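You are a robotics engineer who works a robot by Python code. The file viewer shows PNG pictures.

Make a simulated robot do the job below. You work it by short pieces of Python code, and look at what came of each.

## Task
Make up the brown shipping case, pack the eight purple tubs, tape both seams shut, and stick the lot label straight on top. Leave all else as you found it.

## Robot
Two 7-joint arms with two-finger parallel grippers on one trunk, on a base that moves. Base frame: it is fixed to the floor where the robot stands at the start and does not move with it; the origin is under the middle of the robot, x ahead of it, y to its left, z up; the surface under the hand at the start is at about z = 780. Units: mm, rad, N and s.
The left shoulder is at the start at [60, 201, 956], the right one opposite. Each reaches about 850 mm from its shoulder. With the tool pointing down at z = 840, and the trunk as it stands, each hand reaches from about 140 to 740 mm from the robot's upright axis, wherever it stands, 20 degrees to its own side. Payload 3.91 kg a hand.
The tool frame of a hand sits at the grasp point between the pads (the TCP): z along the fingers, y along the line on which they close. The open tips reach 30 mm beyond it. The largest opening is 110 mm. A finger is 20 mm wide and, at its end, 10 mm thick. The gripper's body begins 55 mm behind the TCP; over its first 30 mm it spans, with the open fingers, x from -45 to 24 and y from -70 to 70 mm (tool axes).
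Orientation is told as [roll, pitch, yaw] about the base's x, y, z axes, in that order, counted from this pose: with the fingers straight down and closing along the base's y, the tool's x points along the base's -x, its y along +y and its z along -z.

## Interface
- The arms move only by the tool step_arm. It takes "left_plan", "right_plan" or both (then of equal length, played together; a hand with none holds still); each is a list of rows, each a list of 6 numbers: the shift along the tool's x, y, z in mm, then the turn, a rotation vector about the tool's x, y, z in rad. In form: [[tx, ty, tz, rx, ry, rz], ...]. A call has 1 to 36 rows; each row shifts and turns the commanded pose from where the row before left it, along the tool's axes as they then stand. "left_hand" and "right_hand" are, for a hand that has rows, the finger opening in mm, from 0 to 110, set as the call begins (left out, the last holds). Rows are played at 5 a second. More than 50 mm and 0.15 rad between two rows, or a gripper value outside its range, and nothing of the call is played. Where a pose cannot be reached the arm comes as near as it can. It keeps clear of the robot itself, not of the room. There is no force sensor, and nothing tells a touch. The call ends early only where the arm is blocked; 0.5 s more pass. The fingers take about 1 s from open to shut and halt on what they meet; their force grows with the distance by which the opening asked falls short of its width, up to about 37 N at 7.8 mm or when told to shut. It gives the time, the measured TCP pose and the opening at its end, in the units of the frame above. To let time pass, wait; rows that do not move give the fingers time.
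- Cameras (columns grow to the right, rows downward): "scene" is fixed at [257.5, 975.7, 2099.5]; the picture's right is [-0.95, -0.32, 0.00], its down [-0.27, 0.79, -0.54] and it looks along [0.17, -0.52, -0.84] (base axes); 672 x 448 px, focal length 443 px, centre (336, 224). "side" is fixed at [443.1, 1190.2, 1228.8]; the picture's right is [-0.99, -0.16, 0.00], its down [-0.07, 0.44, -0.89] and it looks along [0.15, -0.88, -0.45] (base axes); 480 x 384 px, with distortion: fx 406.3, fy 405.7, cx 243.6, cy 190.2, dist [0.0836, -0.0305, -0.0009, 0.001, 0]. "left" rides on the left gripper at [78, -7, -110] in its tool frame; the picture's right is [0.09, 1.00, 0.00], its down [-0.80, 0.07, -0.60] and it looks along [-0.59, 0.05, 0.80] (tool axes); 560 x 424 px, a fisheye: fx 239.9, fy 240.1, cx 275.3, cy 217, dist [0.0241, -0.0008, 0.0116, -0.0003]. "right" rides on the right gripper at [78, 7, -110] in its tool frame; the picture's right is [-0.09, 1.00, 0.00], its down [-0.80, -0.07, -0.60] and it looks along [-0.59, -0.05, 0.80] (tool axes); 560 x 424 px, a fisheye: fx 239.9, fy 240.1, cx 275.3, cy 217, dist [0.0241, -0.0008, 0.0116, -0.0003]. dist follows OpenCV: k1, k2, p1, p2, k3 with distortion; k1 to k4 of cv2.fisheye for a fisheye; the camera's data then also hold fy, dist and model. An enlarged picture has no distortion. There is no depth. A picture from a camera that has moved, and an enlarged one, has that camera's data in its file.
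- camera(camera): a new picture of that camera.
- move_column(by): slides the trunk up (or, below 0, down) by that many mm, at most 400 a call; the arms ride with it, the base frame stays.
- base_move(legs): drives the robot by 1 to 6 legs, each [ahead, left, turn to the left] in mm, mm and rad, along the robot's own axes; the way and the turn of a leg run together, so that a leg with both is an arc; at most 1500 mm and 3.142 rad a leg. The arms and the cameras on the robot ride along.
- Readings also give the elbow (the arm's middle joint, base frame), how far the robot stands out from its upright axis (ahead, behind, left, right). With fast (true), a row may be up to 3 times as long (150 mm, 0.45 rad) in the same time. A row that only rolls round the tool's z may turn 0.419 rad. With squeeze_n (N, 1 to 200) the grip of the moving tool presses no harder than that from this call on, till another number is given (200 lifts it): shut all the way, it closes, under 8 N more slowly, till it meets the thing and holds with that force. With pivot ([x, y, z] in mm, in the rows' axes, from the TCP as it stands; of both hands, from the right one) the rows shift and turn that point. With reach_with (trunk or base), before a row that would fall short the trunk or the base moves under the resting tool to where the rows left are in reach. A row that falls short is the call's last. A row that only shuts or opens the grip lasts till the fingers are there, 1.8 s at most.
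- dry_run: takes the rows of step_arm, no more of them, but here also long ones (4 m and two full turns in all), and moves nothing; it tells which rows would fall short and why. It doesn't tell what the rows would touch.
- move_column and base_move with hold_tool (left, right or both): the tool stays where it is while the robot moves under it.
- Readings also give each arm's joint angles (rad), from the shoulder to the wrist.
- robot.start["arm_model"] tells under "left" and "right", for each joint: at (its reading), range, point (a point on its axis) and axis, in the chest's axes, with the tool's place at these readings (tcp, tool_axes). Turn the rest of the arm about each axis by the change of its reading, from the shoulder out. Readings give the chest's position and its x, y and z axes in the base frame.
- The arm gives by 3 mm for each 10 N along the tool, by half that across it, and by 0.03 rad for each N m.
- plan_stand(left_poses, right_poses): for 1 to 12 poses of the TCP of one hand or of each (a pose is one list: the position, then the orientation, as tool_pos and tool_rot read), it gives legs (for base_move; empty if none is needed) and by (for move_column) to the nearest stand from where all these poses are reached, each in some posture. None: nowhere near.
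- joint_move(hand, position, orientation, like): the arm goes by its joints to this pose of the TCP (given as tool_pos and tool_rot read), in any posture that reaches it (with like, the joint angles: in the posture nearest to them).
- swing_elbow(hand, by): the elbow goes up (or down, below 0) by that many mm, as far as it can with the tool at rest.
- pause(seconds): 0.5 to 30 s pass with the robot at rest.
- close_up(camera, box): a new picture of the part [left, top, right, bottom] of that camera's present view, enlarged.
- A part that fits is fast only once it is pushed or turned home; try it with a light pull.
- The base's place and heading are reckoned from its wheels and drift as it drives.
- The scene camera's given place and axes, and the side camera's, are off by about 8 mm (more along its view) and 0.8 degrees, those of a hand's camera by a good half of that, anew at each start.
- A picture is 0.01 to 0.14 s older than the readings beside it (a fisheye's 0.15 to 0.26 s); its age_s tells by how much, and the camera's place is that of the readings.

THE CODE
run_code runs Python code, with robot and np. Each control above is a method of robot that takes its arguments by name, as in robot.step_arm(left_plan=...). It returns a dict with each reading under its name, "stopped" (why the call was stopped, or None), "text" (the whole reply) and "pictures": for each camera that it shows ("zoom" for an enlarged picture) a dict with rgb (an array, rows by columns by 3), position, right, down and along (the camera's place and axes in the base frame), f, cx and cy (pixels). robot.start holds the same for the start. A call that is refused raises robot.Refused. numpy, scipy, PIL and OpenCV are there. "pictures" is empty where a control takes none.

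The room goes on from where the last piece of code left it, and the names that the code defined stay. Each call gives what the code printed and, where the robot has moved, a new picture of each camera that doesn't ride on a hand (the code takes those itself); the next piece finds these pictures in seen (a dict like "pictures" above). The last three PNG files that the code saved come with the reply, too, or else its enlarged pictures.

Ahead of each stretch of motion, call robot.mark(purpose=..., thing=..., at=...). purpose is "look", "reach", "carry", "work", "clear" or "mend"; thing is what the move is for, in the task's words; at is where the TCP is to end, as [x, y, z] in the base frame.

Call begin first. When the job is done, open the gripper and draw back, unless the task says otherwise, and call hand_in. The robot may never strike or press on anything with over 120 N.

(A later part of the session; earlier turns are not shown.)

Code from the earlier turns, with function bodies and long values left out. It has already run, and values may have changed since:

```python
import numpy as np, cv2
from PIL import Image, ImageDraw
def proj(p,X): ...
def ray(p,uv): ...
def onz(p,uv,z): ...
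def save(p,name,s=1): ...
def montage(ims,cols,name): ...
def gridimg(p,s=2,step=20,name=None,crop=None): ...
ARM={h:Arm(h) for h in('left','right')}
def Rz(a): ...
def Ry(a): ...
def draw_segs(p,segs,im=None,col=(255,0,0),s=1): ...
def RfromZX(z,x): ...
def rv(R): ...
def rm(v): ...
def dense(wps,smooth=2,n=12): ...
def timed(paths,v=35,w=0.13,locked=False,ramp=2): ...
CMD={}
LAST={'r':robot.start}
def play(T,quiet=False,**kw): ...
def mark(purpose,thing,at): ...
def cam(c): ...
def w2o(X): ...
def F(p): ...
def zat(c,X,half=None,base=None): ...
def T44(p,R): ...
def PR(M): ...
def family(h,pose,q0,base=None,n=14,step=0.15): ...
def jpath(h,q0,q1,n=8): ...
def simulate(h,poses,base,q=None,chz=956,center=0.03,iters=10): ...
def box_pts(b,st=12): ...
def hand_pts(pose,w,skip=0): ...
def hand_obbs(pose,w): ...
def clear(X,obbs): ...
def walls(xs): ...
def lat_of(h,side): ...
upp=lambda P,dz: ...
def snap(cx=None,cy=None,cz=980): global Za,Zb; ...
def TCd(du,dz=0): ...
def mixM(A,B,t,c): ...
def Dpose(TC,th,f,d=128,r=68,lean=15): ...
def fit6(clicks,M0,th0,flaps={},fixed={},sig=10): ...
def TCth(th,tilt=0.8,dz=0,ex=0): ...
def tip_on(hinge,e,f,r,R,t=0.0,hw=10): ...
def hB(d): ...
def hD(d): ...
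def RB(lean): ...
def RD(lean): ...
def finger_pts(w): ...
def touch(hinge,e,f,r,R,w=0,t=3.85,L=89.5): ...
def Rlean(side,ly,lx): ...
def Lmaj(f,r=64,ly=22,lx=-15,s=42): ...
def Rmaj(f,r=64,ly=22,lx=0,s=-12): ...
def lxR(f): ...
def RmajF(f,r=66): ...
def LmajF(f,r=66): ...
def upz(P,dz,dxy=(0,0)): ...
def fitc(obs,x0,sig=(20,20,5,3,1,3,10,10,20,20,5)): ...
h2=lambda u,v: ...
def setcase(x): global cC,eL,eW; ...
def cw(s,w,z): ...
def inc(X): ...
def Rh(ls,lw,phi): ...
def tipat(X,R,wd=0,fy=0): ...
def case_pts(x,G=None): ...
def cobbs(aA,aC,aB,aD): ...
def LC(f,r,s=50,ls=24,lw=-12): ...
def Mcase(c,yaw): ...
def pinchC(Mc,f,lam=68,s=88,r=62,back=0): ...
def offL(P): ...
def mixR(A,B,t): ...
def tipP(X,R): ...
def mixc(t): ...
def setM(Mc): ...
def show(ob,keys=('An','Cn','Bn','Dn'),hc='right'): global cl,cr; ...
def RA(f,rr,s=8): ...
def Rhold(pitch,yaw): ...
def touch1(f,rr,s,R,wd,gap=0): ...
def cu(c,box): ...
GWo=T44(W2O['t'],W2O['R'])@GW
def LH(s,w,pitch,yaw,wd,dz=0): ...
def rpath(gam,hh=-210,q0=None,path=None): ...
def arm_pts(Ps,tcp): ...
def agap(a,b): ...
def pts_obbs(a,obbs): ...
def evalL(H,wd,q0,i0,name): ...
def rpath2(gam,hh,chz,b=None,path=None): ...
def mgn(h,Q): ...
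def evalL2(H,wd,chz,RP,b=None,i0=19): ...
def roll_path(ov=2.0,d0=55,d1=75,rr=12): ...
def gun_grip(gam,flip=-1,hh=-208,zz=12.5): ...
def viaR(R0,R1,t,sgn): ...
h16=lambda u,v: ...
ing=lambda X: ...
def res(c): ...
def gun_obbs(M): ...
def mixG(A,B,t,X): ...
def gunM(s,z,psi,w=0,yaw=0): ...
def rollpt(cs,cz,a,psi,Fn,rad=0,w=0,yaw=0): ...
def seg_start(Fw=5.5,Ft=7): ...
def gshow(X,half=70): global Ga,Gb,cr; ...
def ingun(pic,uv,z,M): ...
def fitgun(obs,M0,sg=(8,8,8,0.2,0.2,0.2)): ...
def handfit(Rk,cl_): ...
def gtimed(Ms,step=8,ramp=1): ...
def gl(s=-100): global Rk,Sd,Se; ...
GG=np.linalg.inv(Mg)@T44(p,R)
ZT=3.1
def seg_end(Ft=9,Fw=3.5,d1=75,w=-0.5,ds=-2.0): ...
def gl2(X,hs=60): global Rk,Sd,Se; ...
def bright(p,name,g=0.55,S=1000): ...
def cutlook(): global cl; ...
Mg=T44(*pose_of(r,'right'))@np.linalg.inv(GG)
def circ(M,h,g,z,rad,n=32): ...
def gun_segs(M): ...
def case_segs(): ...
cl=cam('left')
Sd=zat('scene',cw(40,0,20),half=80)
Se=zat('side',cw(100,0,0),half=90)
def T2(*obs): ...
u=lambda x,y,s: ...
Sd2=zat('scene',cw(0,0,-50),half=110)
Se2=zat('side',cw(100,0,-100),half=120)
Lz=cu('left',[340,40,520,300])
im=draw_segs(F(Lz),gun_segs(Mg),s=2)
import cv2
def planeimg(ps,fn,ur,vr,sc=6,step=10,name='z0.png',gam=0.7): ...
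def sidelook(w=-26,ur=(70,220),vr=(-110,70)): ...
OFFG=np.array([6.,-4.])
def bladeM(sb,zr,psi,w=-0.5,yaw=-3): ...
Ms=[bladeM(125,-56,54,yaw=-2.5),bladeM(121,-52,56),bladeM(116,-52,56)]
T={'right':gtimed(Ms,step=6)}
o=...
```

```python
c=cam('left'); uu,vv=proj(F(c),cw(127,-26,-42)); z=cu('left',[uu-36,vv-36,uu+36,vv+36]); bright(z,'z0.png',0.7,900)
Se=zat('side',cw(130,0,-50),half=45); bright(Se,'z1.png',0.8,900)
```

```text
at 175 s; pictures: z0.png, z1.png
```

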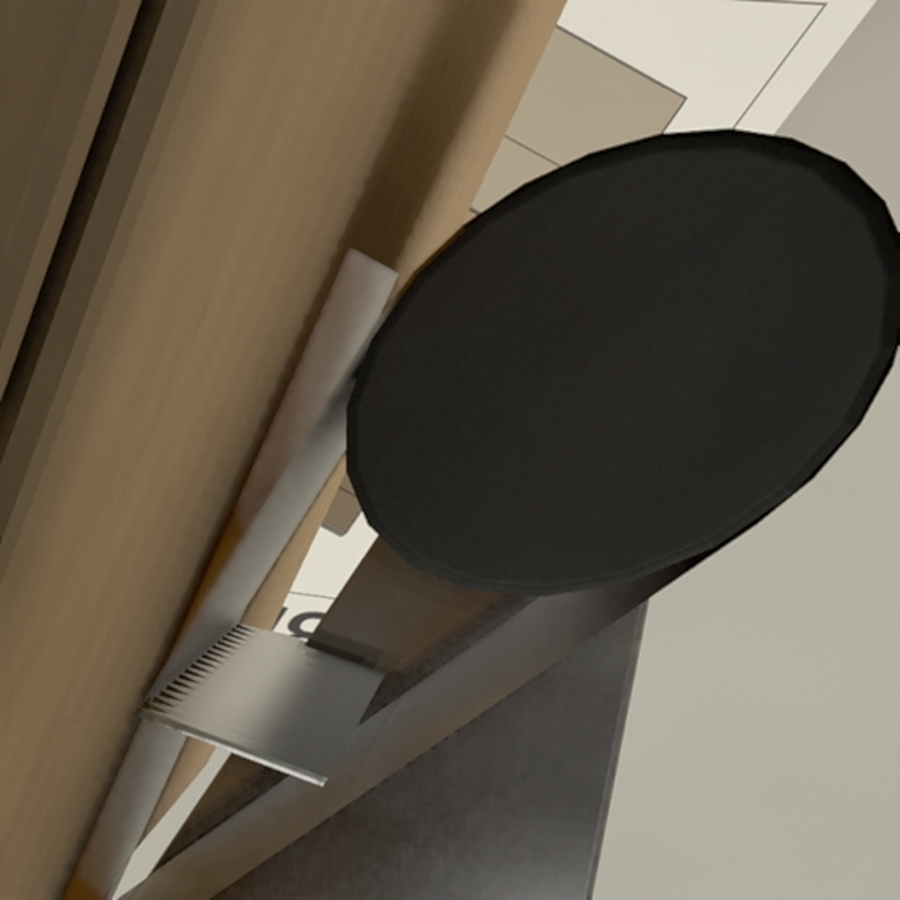

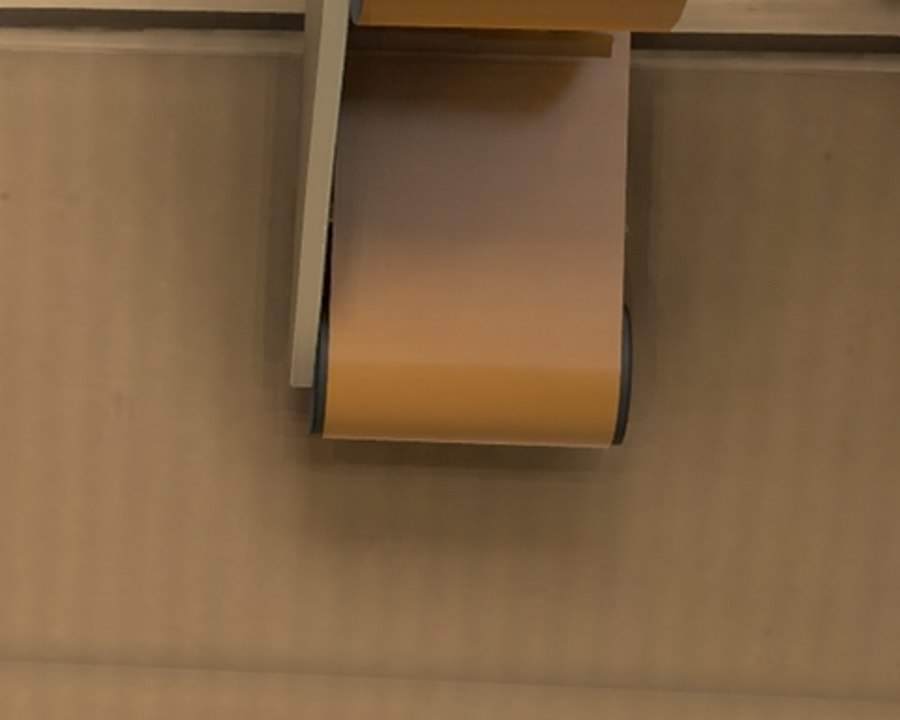

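```python
print(LAST['r']['text'])
for h in ARM: print(h,ARM[h].lim.round(2).tolist()); print(ARM[h].P.round(), ARM[h].t.round())
TUB0={1:(450,191),2:(640,200),3:(880,10),4:(800,-220),5:(630,-230),6:(775,-430),7:(465,-320),8:(300,-300)}
sc=cam('scene'); TZs={}
ims=[]
for k in range(2,9):
    X=w2o([*TUB0[k],827]); z=zat('scene',X,half=40,base=sc); TZs[k]=z
    im=planeimg([z],lambda a,b:np.array([b,-a,827.]),(-X[1]-80,-X[1]+80),(X[0]-80,X[0]+80),2.5,20,None,0.8); ImageDraw.Draw(im).text((30,30),'T%d'%k,fill=(255,0,0)); ims.append(im)
montage(ims,4,'z0.png')
print(GWo.round(3),GG.round(3))
```

```text
time_s: 175.2
left_tool_pos: [348.3, 485.3, 1010.0]
left_tool_rot: [-0.03, -1.519, -0.6]
left_width: 15.6
left_joint angles: [0.808, 1.859, 1.077, 2.264, -0.353, -0.977, -1.827]
left_elbow: [186.5, 911.4, 966.8]
right_tool_pos: [408.1, 638.3, 1141.4]
right_tool_rot: [-0.753, -0.657, 0.576]
right_width: 21.7
right_joint angles: [-0.808, 0.949, 0.215, 1.391, -1.4, 1.354, 1.218]
right_elbow: [149.8, 439.3, 1392.3]
right joints allow a turn about the tool's z of: [1.745, -4.189]
trunk travel left (down, up): [-581.0, 9.0]
robot x, y, heading: [-98.5, 525.2, -0.007]
stands out: [540.0, 287.0, 459.0, 297.0]
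chest position: [-99.4, 526.5, 1136.6]
chest axes: [[1.0, -0.0081, -0.0015], [0.0081, 1.0, -0.0016], [0.0015, 0.0016, 1.0]]
left [[-2.25, 2.25], [-1.47, 2.06], [-2.57, 2.57], [0.03, 2.65], [-2.86, 2.86], [-2.01, 2.01], [-3.0, 3.0]]
[[  59.  146. -151.]
 [  59.  201.    0.]
 [  81.  231.   95.]
 [ 135.  300.  314.]
 [ 232.  281.  320.]
 [ 440.  239.  333.]
 [ 440.  239.  263.]] [440. 239. 128.]
right [[-2.25, 2.25], [-1.47, 2.06], [-2.57, 2.57], [0.03, 2.65], [-2.86, 2.86], [-2.01, 2.01], [-3.0, 3.0]]
[[  59. -146. -151.]
 [  59. -202.    0.]
 [  77. -226.   97.]
 [ 119. -282.  323.]
 [ 197. -220.  322.]
 [ 363.  -88.  320.]
 [ 364.  -88.  250.]] [364. -88. 115.]
[[  0.994  -0.106   0.    771.21 ]
 [  0.106   0.994   0.    -34.414]
 [  0.      0.      1.    810.   ]
 [  0.      0.      0.      1.   ]] [[   0.729   -0.       0.685 -213.006]
 [   0.      -1.       0.      31.359]
 [   0.685   -0.      -0.729    9.   ]
 [   0.       0.       0.       1.   ]]
at 175 s; pictures: z0.png
```

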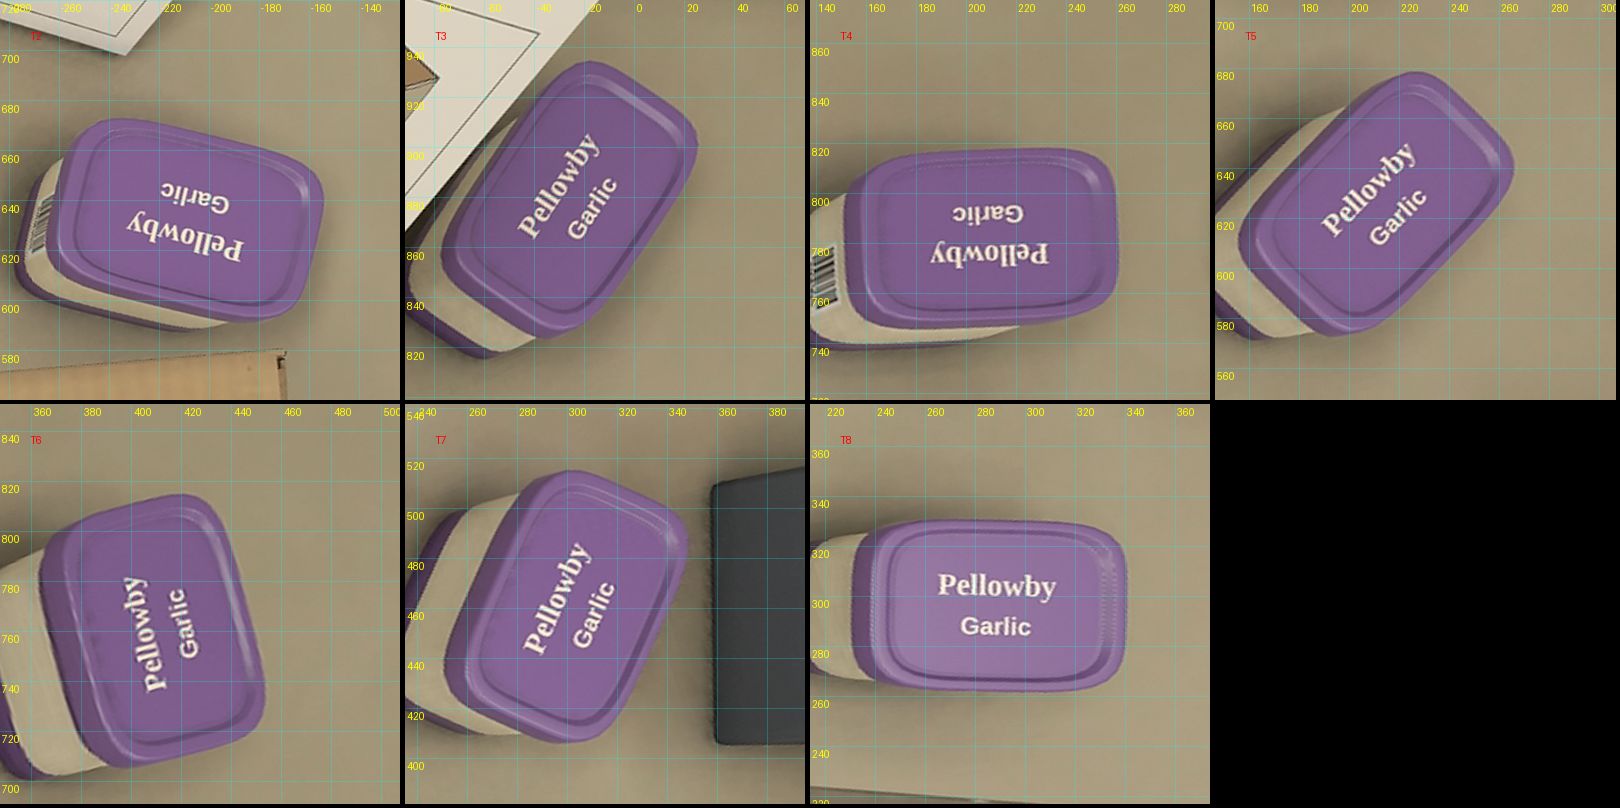

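```python
z=cu('scene',[400,200,672,448]); z['cam']='scene'; Ztr=z; gridimg(z,1.6,40,'z0.png'); print(z['rgb'].shape)
p0=dict(robot.start['pictures']['scene']); p0['cam']='scene'
Image.fromarray(np.asarray(p0['rgb']).astype(np.uint8)).crop((340,20,672,340)).resize((1162,1120),Image.LANCZOS).save('z1.png')
print(robot.start['text'][:1500])
save(cam('right'),'z2.png',1.5)
```

```text
(448, 672, 3)
time_s: 0.0
left_tool_pos: [442.9, 239.2, 1080.8]
left_tool_rot: [0.0, 0.002, -0.001]
left_width: 109.8
left_joint angles: [-0.188, 0.232, 0.016, 1.351, -0.347, 1.628, 0.197]
left_elbow: [135.8, 297.9, 1272.1]
right_tool_pos: [367.3, -87.2, 1069.9]
right_tool_rot: [0.001, 0.002, -0.001]
right_width: 109.9
right_joint angles: [-0.527, 0.209, 0.106, 1.587, -0.302, 1.56, 0.67]
right_elbow: [123.3, -282.2, 1281.7]
trunk travel left (down, up): [-400.0, 190.0]
robot x, y, heading: [-1.0, -0.1, -0.001]
stands out: [489.0, 287.0, 369.0, 356.0]
chest position: [1.8, 0.4, 956.2]
chest axes: [[1.0, 0.0, -0.0015], [0.0, 1.0, -0.0003], [0.0015, 0.0003, 1.0]]
at 175 s; pictures: z0.png, z1.png, z2.png
```

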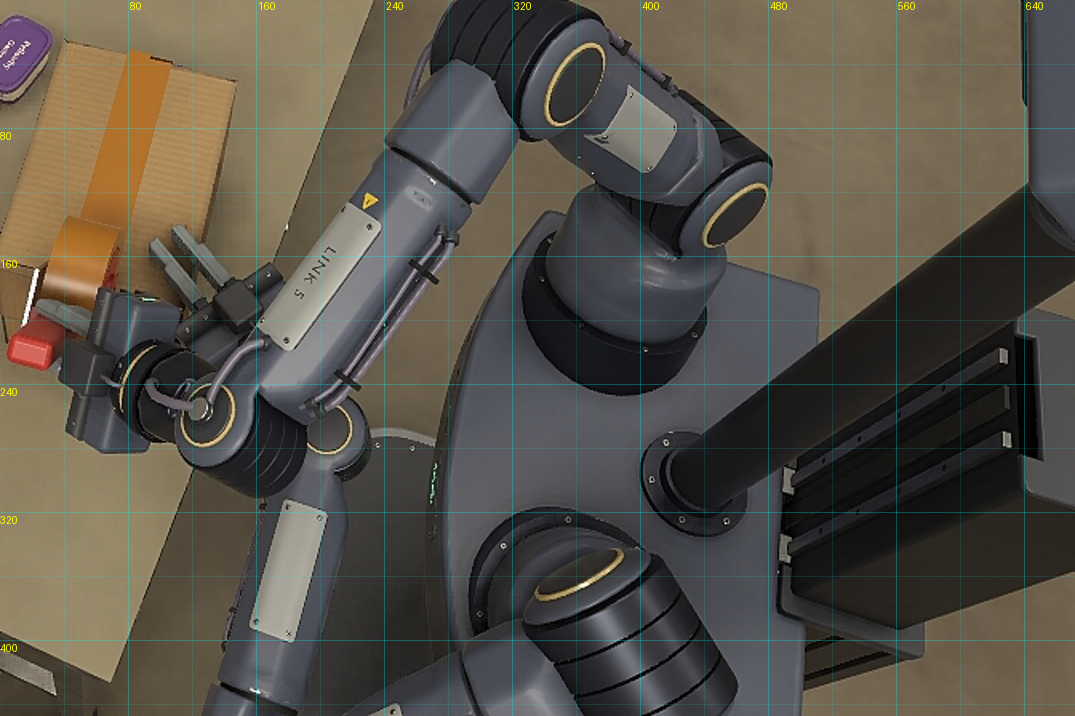

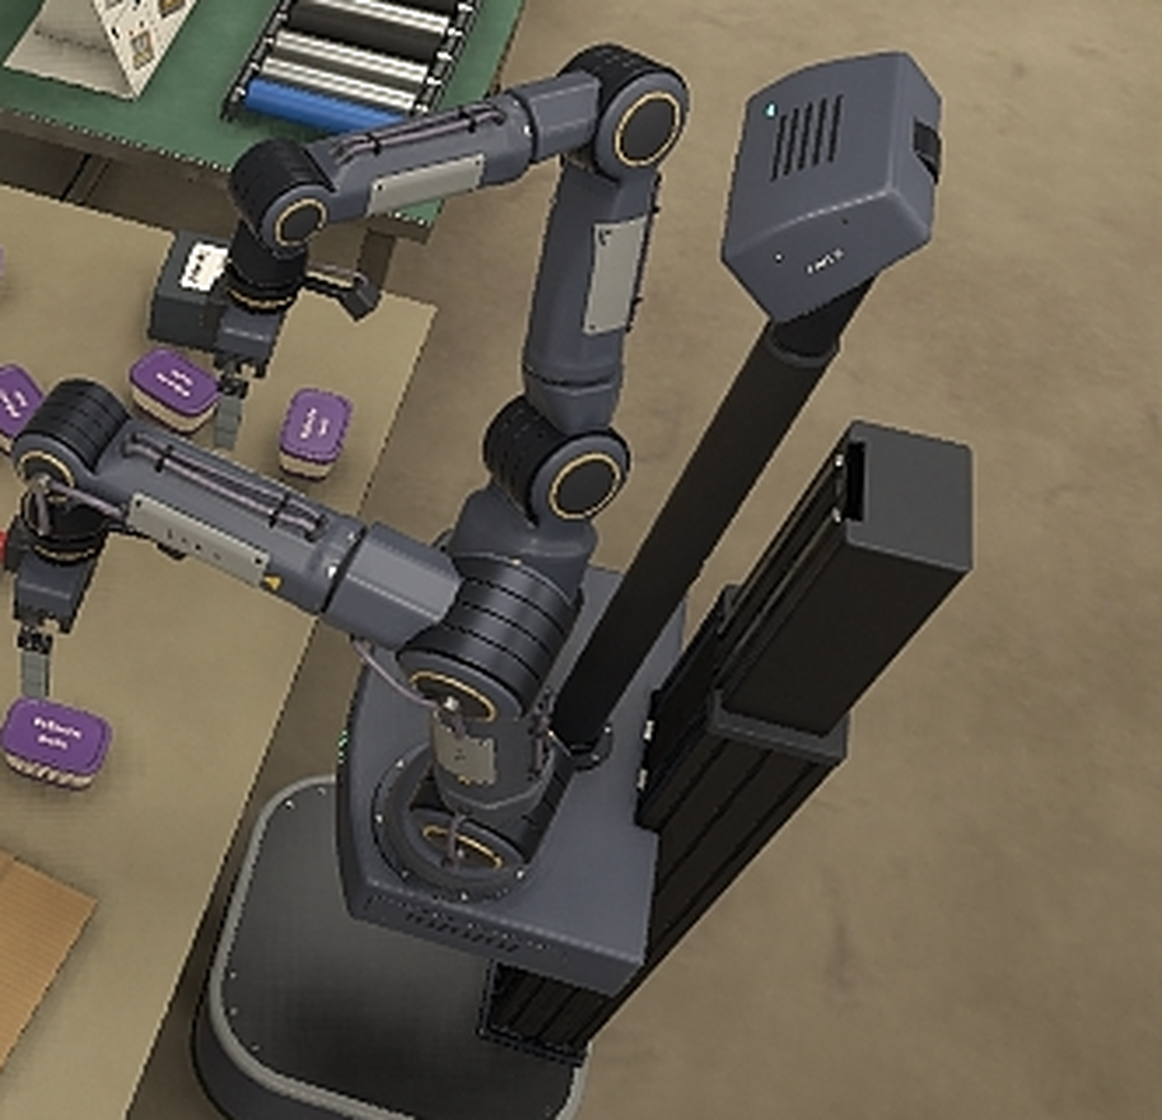

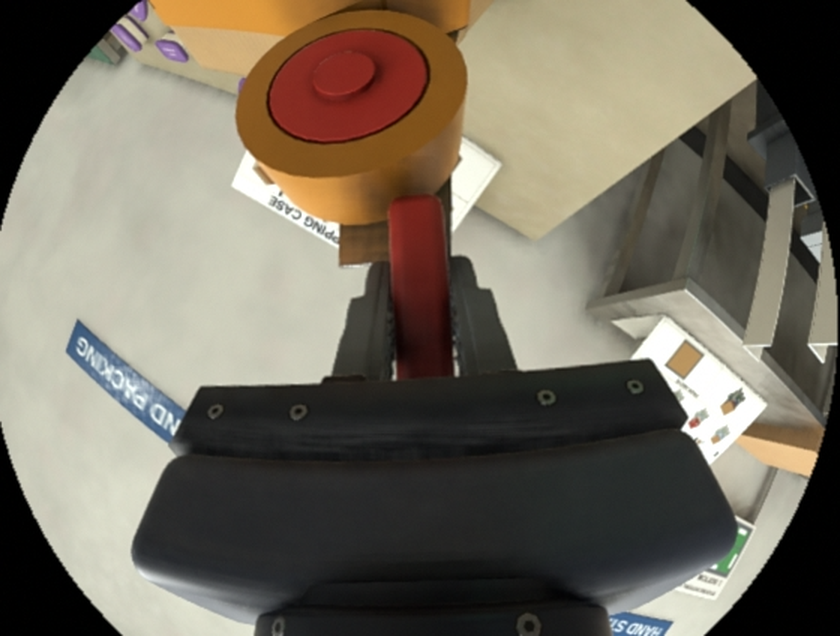

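```python
Ms=[gunM(135,-40,52,-0.5,-3),gunM(152,-12,50,-0.5,-3),gunM(158,20,52,-0.5,-3)]
T={'right':gtimed(Ms,step=22)}; print(len(T['right']))
o=simulate('right',T['right'],LAST['r']['robot x, y, heading'],LAST['r']['right_joint angles'],LAST['r']['chest position'][2]) 
print([ (x[0].round(2),round(x[1],1)) for x in o][-1])
mark('clear','tape gun off the cut tape',T['right'][-1][0])
play(T); sidelook(vr=(-90,70)); Se=zat('side',cw(130,0,-20),half=80); bright(Se,'z1.png',0.8,900); Rk=cu('right',[200,0,380,130]); bright(Rk,'z2.png',0.7,900)
```

```text
5
(array([-0.99,  1.02,  0.05,  1.09, -1.24,  1.45,  0.95]), np.float64(0.0))
left pos [ 348.4  484.9 1010. ] err [-0.2 -1.2  2.4] rot err [-0.011 -0.012 -0.003] w 15.6 q [ 0.81  1.86  1.08  2.26 -0.35 -0.98 -1.83] elbow [185. 911. 965.]
right pos [ 407.2  679.3 1203.4] err [ 1.5 -2.3 -0.9] rot err [-0.001  0.002  0.002] w 21.7 q [-0.92  1.02  0.21  1.1  -1.35  1.52  0.97] elbow [ 136.  478. 1381.]
t 176.6 base [-98.5, 525.1, -0.007] chest [-99.4, 526.0, 1136.6]
at 177 s; pictures: scene, side, z0.png, z1.png, z2.png
```

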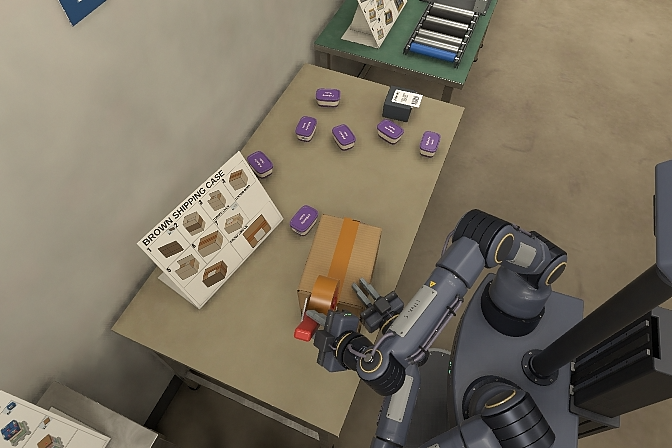

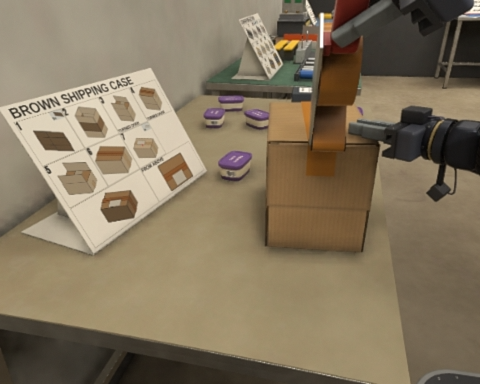

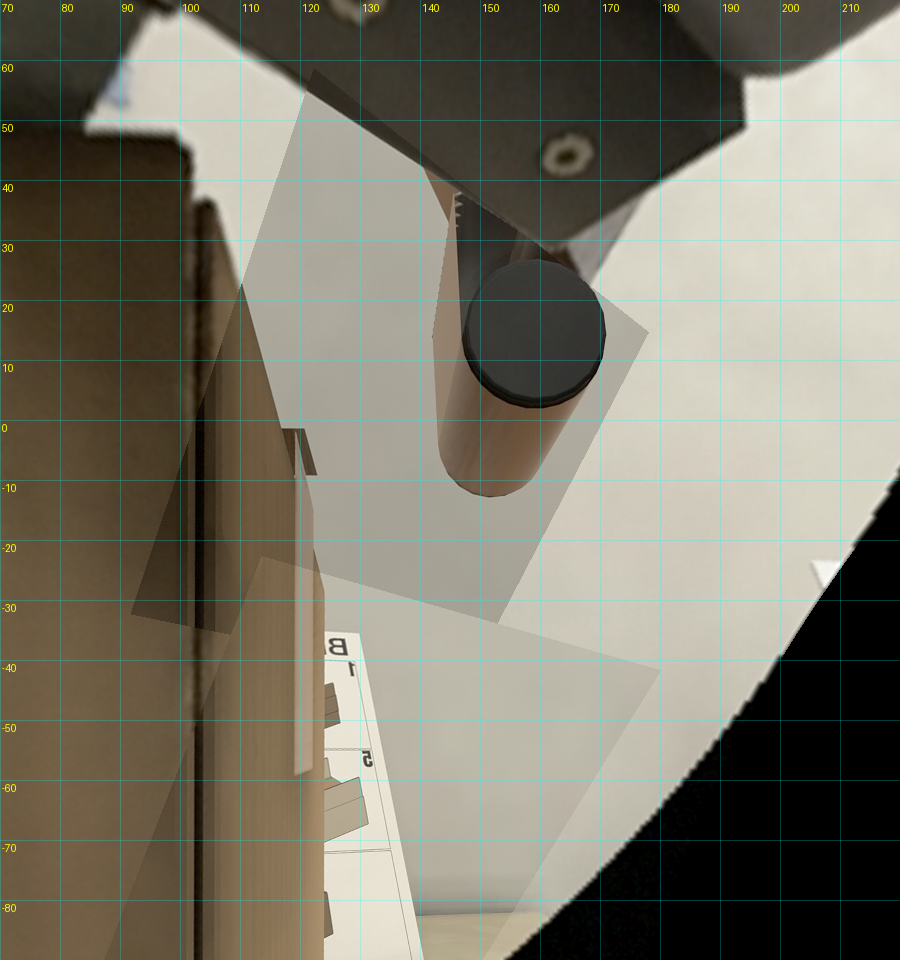

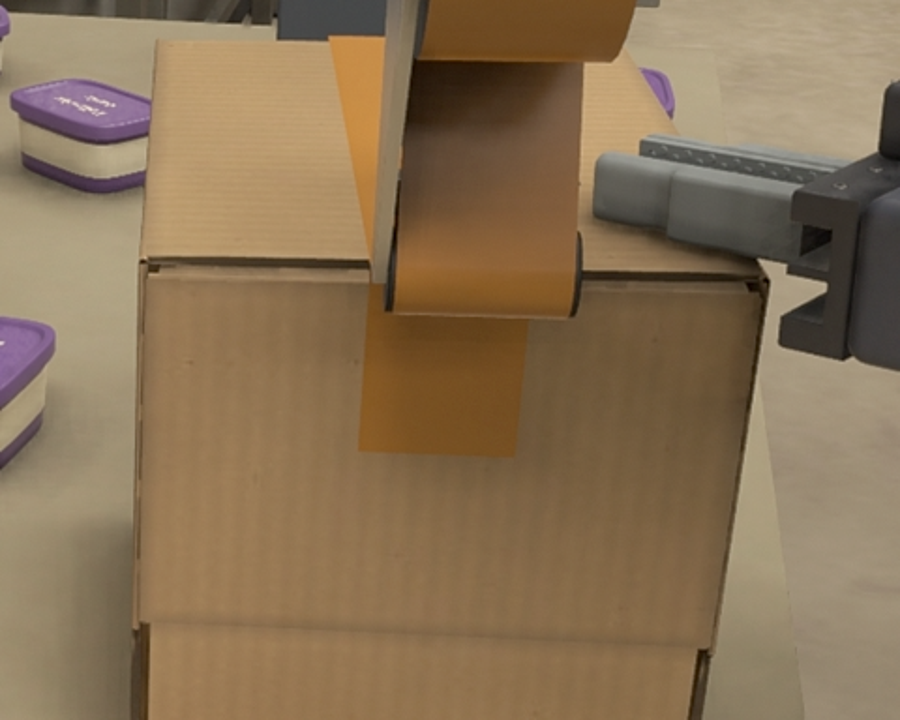

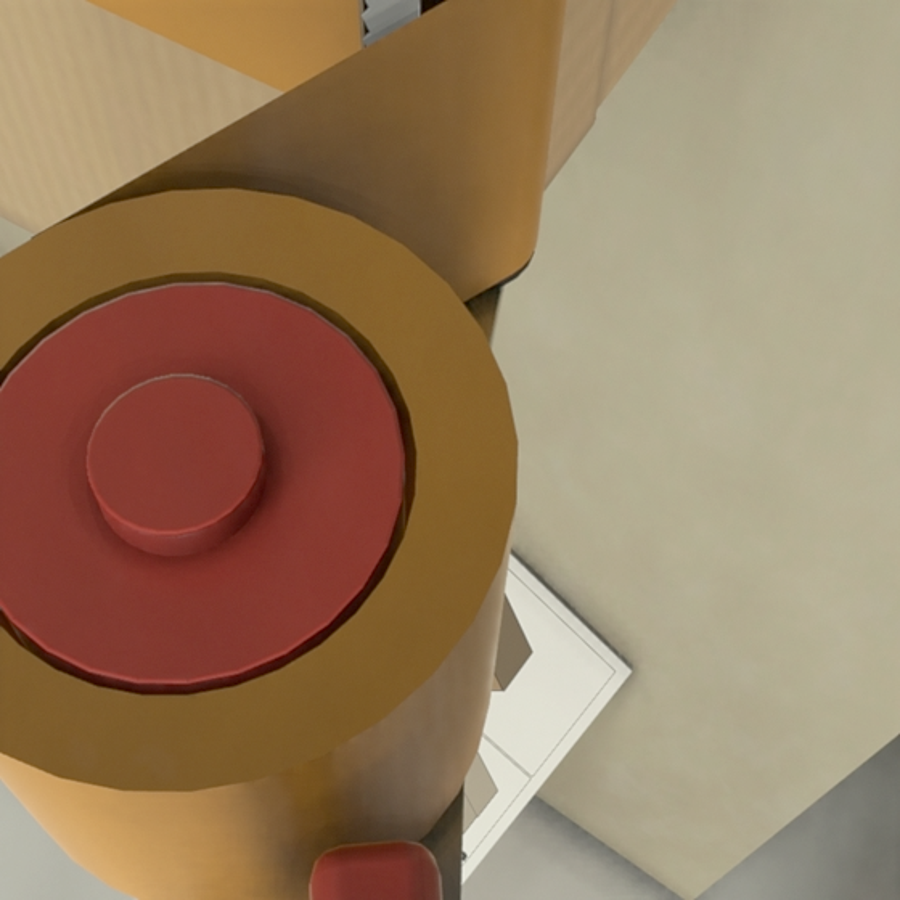

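```python
def simh(h,poses,q=None,base=None,chz=None,center=0.005,iters=12):
    r=LAST['r']; base=r['robot x, y, heading'] if base is None else base; chz=r['chest position'][2] if chz is None else chz
    A=ARM[h]; q=np.array(r[h+'_joint angles'] if q is None else q,float); B=Rz(base[2]); o=np.array([base[0],base[1],chz]); out=[]
    for p,R in poses:
        q,ep,er,Ps=A.ik(B.T@(p-o),B.T@R,q,iters=iters,center=center); out.append((q,ep,er,Ps@B.T+o))
    return out
def marg(h,q): L=ARM[h].lim; return float(np.minimum(q-L[:,0],L[:,1]-q).min())
def flippose(h,A,yaw,phi,p,camdown,gap=0,half=132):
    """A axis centre; phi about s; p pitch (deg) in the case frame; gap: tips off the wall"""
    sg=1 if h=='left' else -1; Rc=Rz(np.radians(yaw))@Ry(np.radians(phi)); a=np.radians(p)
    z=np.array([0,-sg*np.cos(a),-np.sin(a)]); x=np.array([0,0,-1. if camdown else 1.])
    R=Rc@RfromZX(z,x); tip=np.array(A,float)+Rc@np.array([0,sg*(half+gap+10*abs(np.sin(a))),0])
    return (tip-30*R[:,2],R)
def flippath(h,sgn,camdown,A0=(436,402,917),A1=(500,395,860),y0=4,y1=2,p0=20,p1=-20,n=25):
    P=[]
    for t in np.linspace(0,1,n):
        A=np.array(A0)*(1-t)+np.array(A1)*t; A[2]+=70*np.sin(np.pi*t)
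        P.append(flippose(h,A,y0+(y1-y0)*t,sgn*180*t,p0+(p1-p0)*t,camdown))
    return P
rng=np.random.default_rng(0)
def iks(h,pose,base=None,chz=None,n=40):
    out=[];L=ARM[h].lim
    for k in range(n):
        q=L[:,0]+(L[:,1]-L[:,0])*(0.15+0.7*rng.random(7)); o=simh(h,[pose],q,base,chz,center=0.05,iters=70)[0]
        if o[1]<1 and o[2]<0.01 and all(np.abs(o[0]-x[0]).max()>0.5 for x in out): out.append(o)
    return sorted(out,key=lambda o:-marg(h,o[0]))
for h in('left','right'):
    for cd in(True,False):
        p0,p1=(20,-20) if cd else (15,-35)
        for sgn in(1,-1):
            P=flippath(h,sgn,cd,p0=p0,p1=p1)
            for s0 in iks(h,P[0],n=20)[:4]:
                o=simh(h,P,s0[0]); e=max(x[1] for x in o); er=max(x[2] for x in o)
                if e<2 and er<0.02: print(h,'camdown',cd,sgn,'q0',o[0][0].round(2),'q1',o[-1][0].round(2),'m',round(min(marg(h,x[0]) for x in o),2),'elb',o[0][3][3].round(),o[-1][3][3].round())
```

```text
left camdown True 1 q0 [ 0.59  1.23  0.63  1.52  0.4   0.71 -2.14] q1 [0.21 1.39 0.06 1.05 0.93 1.1  0.79] m 0.67 elb [ 227.  930. 1181.] [ 287.  810. 1172.]
left camdown True 1 q0 [ 0.79  1.44  1.    1.52 -0.27  0.69 -1.66] q1 [0.33 1.41 0.3  1.05 0.67 1.01 0.9 ] m 0.58 elb [ 199.  963. 1097.] [ 278.  844. 1152.]
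left camdown True -1 q0 [ 0.03  1.12 -0.21  1.52 -1.86 -1.15  0.53] q1 [ 0.16  1.39 -0.04  1.05 -2.1  -1.15 -2.38] m 0.59 elb [ 266.  783. 1272.] [ 290.  793. 1178.]
left camdown True -1 q0 [ 0.9   1.71  1.34  1.52  2.29 -0.86  1.86] q1 [ 0.71  1.96  1.61  1.05  2.08 -1.16 -1.44] m 0.04 elb [ 170.  956. 1004.] [200. 872. 947.]
left camdown False 1 q0 [ 0.3   1.16  0.15  1.49 -2.11 -1.01 -2.55] q1 [-0.08  1.3  -0.34  1.15 -2.   -1.08  0.82] m 0.45 elb [ 258.  857. 1233.] [ 286.  730. 1232.]
left camdown False 1 q0 [ 0.94  1.81  1.4   1.49  2.28 -0.91 -1.34] q1 [ 0.56  1.51  0.96  1.15  2.62 -0.85  1.66] m 0.2 elb [158. 946. 972.] [ 249.  898. 1096.]
left camdown False -1 q0 [0.55 1.24 0.52 1.49 0.63 0.81 0.81] q1 [ 0.51  1.45  0.83  1.15 -0.33  0.81 -1.58] m 0.51 elb [ 236.  918. 1184.] [ 256.  891. 1120.]
right camdown False 1 q0 [ 0.48  1.28 -0.21  0.81 -2.25 -1.78 -2.39] q1 [ 0.34  1.43 -0.56  0.54 -2.1  -1.67  0.85] m 0.01 elb [ 245.  147. 1176.] [ 273.  199. 1145.]
at 177 s; pictures: none, as the robot has not moved
```

```python
for base in([-20,400,0],[20,400,0],[20,350,0],[60,380,0]):
    print('BASE',base)
    for h in('left','right'):
        for cd in(True,False):
            p0,p1=(20,-20) if cd else (15,-35)
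            for sgn in(1,-1):
                P=flippath(h,sgn,cd,A1=(480,395,862),p0=p0,p1=p1,n=17)
                S=iks(h,P[0],base,1137,n=12)[:4]
                for s0 in S:
                    o=simh(h,P,s0[0],base,1137,center=0.02); e=max(x[1] for x in o); er=max(x[2] for x in o); m=min(marg(h,x[0]) for x in o)
                    if e<2 and er<0.02 and m>0.2: print(' ',h,'camdown',cd,sgn,'q0',o[0][0].round(2),'q1',o[-1][0].round(2),'m',round(m,2),'elb',o[0][3][3].round(),o[-1][3][3].round())
```

```text
BASE [-20, 400, 0]
  left camdown True 1 q0 [ 1.16  1.31  1.02  1.71 -0.25  0.86 -1.8 ] q1 [0.59 1.18 0.22 1.41 0.66 1.08 0.66] m 0.75 elb [ 169.  912. 1118.] [ 298.  810. 1197.]
  left camdown True -1 q0 [ 0.23  0.98 -0.34  1.71 -2.02 -1.32  0.34] q1 [ 0.44  1.17 -0.01  1.41 -2.27 -1.18 -2.61] m 0.4 elb [ 312.  726. 1292.] [ 320.  772. 1216.]
  left camdown False 1 q0 [ 0.56  1.    0.08  1.67 -2.27 -1.16 -2.68] q1 [ 0.08  1.09 -0.44  1.53 -2.03 -1.16  0.48] m 0.33 elb [ 279.  806. 1257.] [ 338.  676. 1276.]
  left camdown False -1 q0 [0.97 1.14 0.67 1.67 0.31 0.93 0.87] q1 [ 0.96  1.33  0.96  1.53 -0.51  0.85 -1.6 ] m 0.62 elb [ 211.  888. 1182.] [ 228.  881. 1121.]
  left camdown False -1 q0 [0.61 1.   0.14 1.67 0.82 1.13 0.5 ] q1 [ 0.83  1.2   0.72  1.53 -0.14  0.79 -1.86] m 0.6 elb [ 272.  817. 1252.] [ 251.  862. 1174.]
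  right camdown True 1 q0 [ 0.78  1.1   0.54  1.53  0.31  1.06 -2.24] q1 [0.47 1.21 0.04 1.29 0.75 1.25 0.63] m 0.58 elb [ 253.  -53. 1208.] [ 320.   22. 1202.]
  right camdown True 1 q0 [ 1.03  1.34  1.02  1.53 -0.26  1.05 -1.82] q1 [0.57 1.22 0.21 1.29 0.59 1.19 0.71] m 0.67 elb [ 207.  -94. 1112.] [ 305.   -3. 1188.]
  right camdown True -1 q0 [ 0.14  1.07 -0.43  1.53 -2.06 -1.46  0.41] q1 [ 0.41  1.21 -0.06  1.29 -2.3  -1.3  -2.56] m 0.39 elb [ 332.  103. 1276.] [ 328.   40. 1208.]
  right camdown False 1 q0 [ 0.45  1.07  0.01  1.49 -2.33 -1.32 -2.59] q1 [ 0.05  1.14 -0.5   1.42 -2.05 -1.27  0.5 ] m 0.41 elb [ 304.   21. 1247.] [ 345.  134. 1264.]
  right camdown False 1 q0 [ 1.17  1.74  1.45  1.49  2.38 -1.29 -1.5 ] q1 [ 1.    1.5   1.19  1.42  2.36 -1.09  1.65] m 0.25 elb [170. -70. 979.] [ 221.  -76. 1062.]
  right camdown False -1 q0 [0.68 1.1  0.36 1.49 0.53 1.18 0.73] q1 [ 0.86  1.28  0.84  1.42 -0.32  0.94 -1.78] m 0.47 elb [ 273.  -32. 1215.] [ 250.  -65. 1145.]
BASE [20, 400, 0]
  left camdown True -1 q0 [ 0.25  0.94 -0.36  1.84 -2.02 -1.29  0.23] q1 [ 0.51  1.12  0.03  1.57 -2.3  -1.11 -2.69] m 0.32 elb [ 343.  733. 1301.] [ 343.  792. 1225.]
  left camdown False 1 q0 [ 1.42  1.71  1.38  1.81  2.34 -1.08 -1.43] q1 [ 1.12  1.42  1.11  1.69  2.37 -0.88  1.72] m 0.26 elb [129. 896. 979.] [ 225.  901. 1082.]
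  left camdown False 1 q0 [ 0.74  0.97  0.24  1.81 -2.4  -1.04 -2.68] q1 [ 0.11  1.03 -0.4   1.69 -2.04 -1.1   0.38] m 0.32 elb [ 284.  844. 1251.] [ 367.  690. 1290.]
  left camdown False -1 q0 [0.58 0.96 0.04 1.81 0.89 1.15 0.35] q1 [ 0.88  1.13  0.69  1.69 -0.09  0.71 -1.93] m 0.65 elb [ 309.  811. 1269.] [ 273.  872. 1191.]
  right camdown True 1 q0 [ 1.03  1.19  0.83  1.68 -0.03  0.97 -2.03] q1 [0.56 1.15 0.12 1.46 0.68 1.15 0.57] m 0.7 elb [ 240.  -97. 1165.] [ 339.   -3. 1211.]
  right camdown True -1 q0 [ 0.16  1.01 -0.42  1.68 -2.09 -1.41  0.32] q1 [ 0.47  1.15 -0.02  1.46 -2.34 -1.21 -2.64] m 0.36 elb [ 361.   93. 1289.] [ 353.   20. 1221.]
  right camdown False 1 q0 [ 0.52  1.01  0.05  1.64 -2.37 -1.24 -2.66] q1 [ 0.06  1.08 -0.49  1.59 -2.06 -1.21  0.4 ] m 0.34 elb [ 327.    2. 1257.] [ 376.  126. 1280.]
  right camdown False 1 q0 [ 1.28  1.72  1.41  1.64  2.38 -1.24 -1.49] q1 [ 1.09  1.45  1.15  1.59  2.37 -1.01  1.66] m 0.23 elb [176. -84. 980.] [ 234.  -94. 1072.]
  right camdown False -1 q0 [0.76 1.06 0.39 1.64 0.5  1.11 0.68] q1 [ 0.96  1.26  0.88  1.59 -0.39  0.87 -1.74] m 0.56 elb [ 292.  -49. 1224.] [ 262.  -85. 1145.]
BASE [20, 350, 0]
  left camdown True 1 q0 [ 1.34  1.27  1.06  1.76 -0.29  0.97 -1.84] q1 [0.72 1.12 0.21 1.49 0.6  1.13 0.59] m 0.74 elb [ 153.  881. 1122.] [ 308.  789. 1208.]
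  left camdown True -1 q0 [ 0.28  0.96 -0.47  1.76 -2.07 -1.43  0.24] q1 [ 0.58  1.11 -0.01  1.49 -2.36 -1.22 -2.66] m 0.34 elb [ 343.  691. 1295.] [ 332.  758. 1223.]
  left camdown False 1 q0 [ 0.74  0.95  0.12  1.72 -2.42 -1.21 -2.69] q1 [ 0.17  1.04 -0.48  1.62 -2.08 -1.21  0.37] m 0.31 elb [ 280.  793. 1259.] [ 365.  655. 1283.]
  left camdown False -1 q0 [0.76 0.95 0.14 1.72 0.71 1.2  0.46] q1 [ 1.02  1.16  0.78  1.62 -0.23  0.85 -1.88] m 0.55 elb [ 278.  796. 1258.] [ 241.  845. 1174.]
  right camdown True 1 q0 [ 0.88  1.16  0.72  1.74  0.14  0.83 -2.12] q1 [0.45 1.17 0.09 1.52 0.8  1.07 0.52] m 0.81 elb [ 275. -123. 1183.] [ 358.  -25. 1216.]
  right camdown True 1 q0 [ 1.07  1.38  1.04  1.74 -0.36  0.87 -1.72] q1 [0.55 1.18 0.23 1.52 0.66 1.   0.61] m 0.68 elb [ 238. -147. 1099.] [ 345.  -50. 1202.]
  right camdown True -1 q0 [ 0.07  1.03 -0.38  1.74 -2.   -1.33  0.31] q1 [ 0.39  1.16  0.    1.52 -2.26 -1.12 -2.66] m 0.34 elb [ 367.   68. 1294.] [ 365.   -9. 1223.]
  right camdown False 1 q0 [ 0.41  1.03  0.04  1.7  -2.26 -1.16 -2.7 ] q1 [-0.01  1.09 -0.43  1.64 -2.   -1.12  0.41] m 0.3 elb [ 344.  -21. 1260.] [ 378.   96. 1286.]
  right camdown False -1 q0 [0.45 1.03 0.08 1.7  0.85 1.13 0.46] q1 [ 0.77  1.19  0.69  1.64 -0.13  0.71 -1.87] m 0.65 elb [ 340.  -29. 1257.] [ 302. -101. 1182.]
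BASE [60, 380, 0]
  left camdown True 1 q0 [ 1.34  1.18  0.94  1.94 -0.16  0.82 -1.98] q1 [0.69 1.08 0.15 1.68 0.7  1.04 0.45] m 0.72 elb [ 190.  911. 1155.] [ 348.  814. 1224.]
  left camdown True -1 q0 [ 0.29  0.91 -0.43  1.94 -2.06 -1.33  0.13] q1 [ 0.62  1.07  0.05  1.68 -2.36 -1.08 -2.75] m 0.25 elb [ 375.  723. 1305.] [ 360.  798. 1232.]
  left camdown False 1 q0 [ 1.56  1.68  1.36  1.9   2.36 -1.11 -1.47] q1 [ 1.24  1.37  1.1   1.8   2.37 -0.86  1.68] m 0.23 elb [123. 884. 987.] [ 227.  898. 1092.]
  left camdown False 1 q0 [ 0.85  0.93  0.24  1.9  -2.46 -1.05 -2.73] q1 [ 0.16  0.98 -0.42  1.8  -2.05 -1.09  0.27] m 0.27 elb [ 298.  841. 1258.] [ 396.  688. 1298.]
  left camdown False -1 q0 [ 0.61  0.91 -0.06  1.9   0.88  1.19  0.25] q1 [ 0.99  1.08  0.68  1.8  -0.08  0.69 -2.  ] m 0.64 elb [ 338.  796. 1279.] [ 283.  869. 1202.]
  right camdown True 1 q0 [ 1.16  1.26  0.96  1.85 -0.24  0.87 -1.87] q1 [0.61 1.11 0.17 1.64 0.67 1.03 0.5 ] m 0.8 elb [ 246. -135. 1133.] [ 367.  -36. 1218.]
  right camdown True -1 q0 [ 0.13  0.98 -0.44  1.85 -2.05 -1.35  0.2 ] q1 [ 0.51  1.11  0.03  1.64 -2.34 -1.1  -2.73] m 0.27 elb [ 398.   81. 1301.] [ 382.  -11. 1230.]
  right camdown False -1 q0 [0.67 0.99 0.23 1.81 0.67 1.07 0.48] q1 [ 0.97  1.19  0.8   1.76 -0.31  0.72 -1.79] m 0.68 elb [ 340.  -50. 1250.] [ 296. -107. 1168.]
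at 177 s; pictures: none, as the robot has not moved
```

```python
TUBS={1:(450,199,0),2:(632,207,77),3:(879,25,-34),4:(783,-208,-87.5),5:(627,-212,-45),6:(760,-410,15),7:(461,-300,-24),8:(297,-288,89)}
def tub_obb(x,y,a,z=779.7): return (T44([x,y,z],Rz(np.radians(a))),(-52,52,-34.5,34.5,0,48))
caseO=[(T44([436,402,779.7],Rz(np.radians(4.5))),(-95,95,-134,134,0,218))]
envO=caseO+[tub_obb(*v) for v in TUBS.values()]
cardO=[(T44([713,215,780],Rz(np.arctan2(609-207,829-713)-np.pi/2)@Ry(np.radians(25))),(0,10,0,420,0,300))]
def gun_pts(M): return np.concatenate([box_pts(b,15) for _,b in gun_obbs(M)])@M[:3,:3].T+M[:3,3]
Gi=np.linalg.inv(GG)
P0=CMD['right']; PH=PR(GWo@GG)
def mixp(a,b,t): return a@rm(rv(a.T@b)*t)
print(np.degrees(np.linalg.norm(rv(P0[1].T@PH[1]))),PH[0])
W=[(np.array([400,610,1235.]),mixp(P0[1],PH[1],0.12)),(np.array([420,400,1200.]),mixp(P0[1],PH[1],0.45)),(np.array([490,130,1060.]),mixp(P0[1],PH[1],0.85)),(PH[0]+[-5,8,95],PH[1]),(PH[0]+[0,0,22],PH[1])]
# left
Lp=CMD['left']
Lpre=flippose('left',(330,510,1040),-18,0,22,False,gap=20)
S=iks('left',Lpre,n=20)
for s in S: print(s[0].round(2),s[3][3].round(),s[3][5].round())
print(Lpre[0])
```

```text
155.51122599215716 [556.079 -25.842 819.   ]
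[0.7  0.97 0.73 1.37 0.16 1.4  1.18] [ 176.  958. 1256.] [ 445.  865. 1128.]
[0.41 0.85 0.22 1.37 0.51 1.49 0.92] [ 195.  896. 1312.] [ 445.  865. 1128.]
[ 0.93  1.53  1.65  1.37  2.45 -1.58 -1.32] [ 166.  983. 1056.] [ 445.  865. 1128.]
[ 0.16  0.85 -0.19  1.37 -2.39 -1.61 -2.39] [ 212.  839. 1333.] [ 445.  865. 1128.]
[ 386.724  684.577 1051.238]
at 177 s; pictures: none, as the robot has not moved
```

```python
Rl=flippose('left',(0,0,0),2,0,12,False)[1]; Lpre=(np.array([322,745,1045.]),Rl)
S=iks('left',Lpre,n=20); qL=[s for s in S if s[0][5]>0 and abs(s[0][4])<1.2]
for s in qL: print(s[0].round(2),s[3][3].round())
fam=family('left',Lpre,qL[0][0],n=8)
qLt=min(fam,key=lambda f:abs(f[0][4]-0.1))[0]; print(qLt.round(2))
L1=(Lp[0]+[-12,22,45],Lp[1]); q1=simh('left',[L1])[0][0]
JP=[(p,R) for p,R,_ in jpath('left',q1,qLt,14)]
# model offset removal
JP=[(p+(L1[0]-JP[0][0])*(1-t)+(Lpre[0]-JP[-1][0])*t,R) for (p,R),t in zip(JP,np.linspace(0,1,len(JP)))]; JP[0]=L1; JP[-1]=Lpre
print(np.array([p for p,R in JP]).round())
DR=dense([P0]+W,2); DL=dense([Lp]+JP,1,4)
T=timed({'right':DR,'left':DL},v=42,w=0.135,ramp=2); n=len(T['right']); print(n)
def check(T,wl=16,wr=22,env=None,gun=False,every=2,base=None,chz=None,q=None,verbose=True):
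    env=envO if env is None else env; n=len(next(iter(T.values()))); q=q or {}
    O={h:simh(h,T.get(h,[CMD[h]]*n),q.get(h),base,chz) for h in('left','right')}
    for i in range(n):
        if i%every and i!=n-1: continue
        P={h:T[h][i] if h in T else CMD[h] for h in O}; ap={h:arm_pts(O[h][i][3],P[h][0]) for h in O}
        hl=hand_pts(P['left'],wl); hr=hand_pts(P['right'],wr); s=f"{i} L env {clear(hl,env):.0f} R env {clear(hr,env):.0f} arms {agap(ap['left'],ap['right']):.0f} hands {clear(hl,hand_obbs(P['right'],wr)):.0f} armenv {pts_obbs(ap['left'],env):.0f} {pts_obbs(ap['right'],env):.0f}"
        if gun: gp=gun_pts(T44(*P['right'])@Gi); s+=f" gun {clear(gp,env):.0f} zmin {gp[:,2].min():.0f} gunL {clear(gp,hand_obbs(P['left'],wl)):.0f}"
        for h in T: s+=f" {h[0]} {O[h][i][0].round(2)}"+(f" ERR{O[h][i][1]:.0f}" if O[h][i][1]>2 or O[h][i][2]>0.02 else '')
        if verbose: print(s)
    return O
np.set_printoptions(linewidth=200,suppress=True,precision=2)
O=check(T,env=envO+cardO,gun=True)
```

```text
[1.24 0.96 1.01 1.74 0.2  1.14 1.15] [  53. 1038. 1229.]
[0.93 0.74 0.5  1.74 0.59 1.28 0.8 ] [  99.  982. 1309.]
[-1.81 -1.13 -1.91  1.74 -0.05  1.13  1.37] [  35. 1054. 1171.]
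[1.28 1.02 1.09 1.74 0.12 1.13 1.22]
[[ 337.  508. 1053.]
 [ 347.  508. 1046.]
 [ 356.  511. 1038.]
 [ 363.  519. 1031.]
 [ 369.  529. 1023.]
 [ 373.  544. 1017.]
 [ 375.  561. 1012.]
 [ 374.  582. 1009.]
 [ 372.  605. 1008.]
 [ 367.  630. 1010.]
 [ 359.  657. 1014.]
 [ 349.  685. 1022.]
 [ 337.  715. 1032.]
 [ 322.  745. 1045.]]
27
0 L env 10 R env 222 arms 186 hands 131 armenv 15 263 gun 25 zmin 1007 gunL 48 r [-0.91  0.99  0.2   1.14 -1.35  1.51  0.94] l [ 0.8   1.8   1.08  2.3  -0.3  -1.01 -1.8 ]
2 L env 36 R env 210 arms 149 hands 117 armenv 37 251 gun 42 zmin 1039 gunL 22 r [-0.87  0.82  0.19  1.37 -1.39  1.42  0.78] l [ 0.83  1.69  1.17  2.35 -0.15 -0.94 -1.69]
4 L env 22 R env 195 arms 134 hands 108 armenv 27 230 gun 65 zmin 1063 gunL 88 r [-0.79  0.65  0.17  1.61 -1.45  1.28  0.59] l [ 0.9   1.69  1.2   2.29 -0.06 -0.73 -1.52]
6 L env 9 R env 186 arms 137 hands 104 armenv 25 215 gun 82 zmin 1079 gunL 136 r [-0.68  0.5   0.14  1.81 -1.54  1.11  0.39] l [ 0.96  1.66  1.22  2.24  0.07 -0.54 -1.38]
8 L env -1 R env 175 arms 165 hands 120 armenv 33 204 gun 95 zmin 1093 gunL 138 r [-0.55  0.36  0.1   1.96 -1.65  0.9   0.16] l [ 1.    1.6   1.22  2.18  0.23 -0.36 -1.25]
10 L env -7 R env 156 arms 212 hands 181 armenv 49 187 gun 112 zmin 1100 gunL 160 r [-0.41  0.26  0.02  2.04 -1.78  0.66 -0.07] l [ 1.03  1.51  1.2   2.13  0.42 -0.18 -1.11]
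12 L env 7 R env 126 arms 273 hands 225 armenv 69 160 gun 113 zmin 1092 gunL 190 r [-0.24  0.24 -0.08  2.06 -2.03  0.39 -0.21] l [ 1.03  1.36  1.12  2.07  0.6   0.02 -0.97]
14 L env 29 R env 95 arms 279 hands 283 armenv 92 130 gun 88 zmin 1075 gunL 254 r [ 0.05  0.28 -0.04  2.   -2.46  0.18 -0.18] l [ 1.    1.19  1.    2.02  0.74  0.25 -0.77]
16 L env 53 R env 97 arms 279 hands 353 armenv 119 119 gun 75 zmin 1050 gunL 344 r [ 0.46  0.38  0.23  1.87 -2.78  0.03 -0.29] l [ 0.95  1.03  0.84  1.97  0.8   0.49 -0.52]
18 L env 80 R env 121 arms 279 hands 432 armenv 147 135 gun 88 zmin 1010 gunL 447 r [ 0.68  0.53  0.33  1.67 -2.82 -0.11 -0.63] l [ 0.9   0.92  0.7   1.92  0.79  0.7  -0.23]
20 L env 109 R env 144 arms 279 hands 517 armenv 178 167 gun 122 zmin 960 gunL 528 r [ 0.74  0.7   0.3   1.45 -2.81 -0.23 -0.91] l [0.87 0.84 0.59 1.87 0.76 0.89 0.06]
22 L env 141 R env 158 arms 279 hands 605 armenv 209 189 gun 101 zmin 906 gunL 614 r [ 0.74  0.9   0.23  1.17 -2.78 -0.36 -1.13] l [0.85 0.78 0.5  1.82 0.72 1.06 0.34]
24 L env 175 R env 122 arms 279 hands 685 armenv 242 159 gun 57 zmin 840 gunL 694 r [ 0.74  1.12  0.15  0.87 -2.71 -0.48 -1.29] l [0.85 0.73 0.42 1.77 0.68 1.24 0.61]
26 L env 191 R env 110 arms 279 hands 712 armenv 259 136 gun 55 zmin 801 gunL 726 r [ 0.74  1.23  0.09  0.77 -2.61 -0.5  -1.37] l [0.85 0.71 0.38 1.74 0.66 1.32 0.75]
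at 177 s; pictures: none, as the robot has not moved
```

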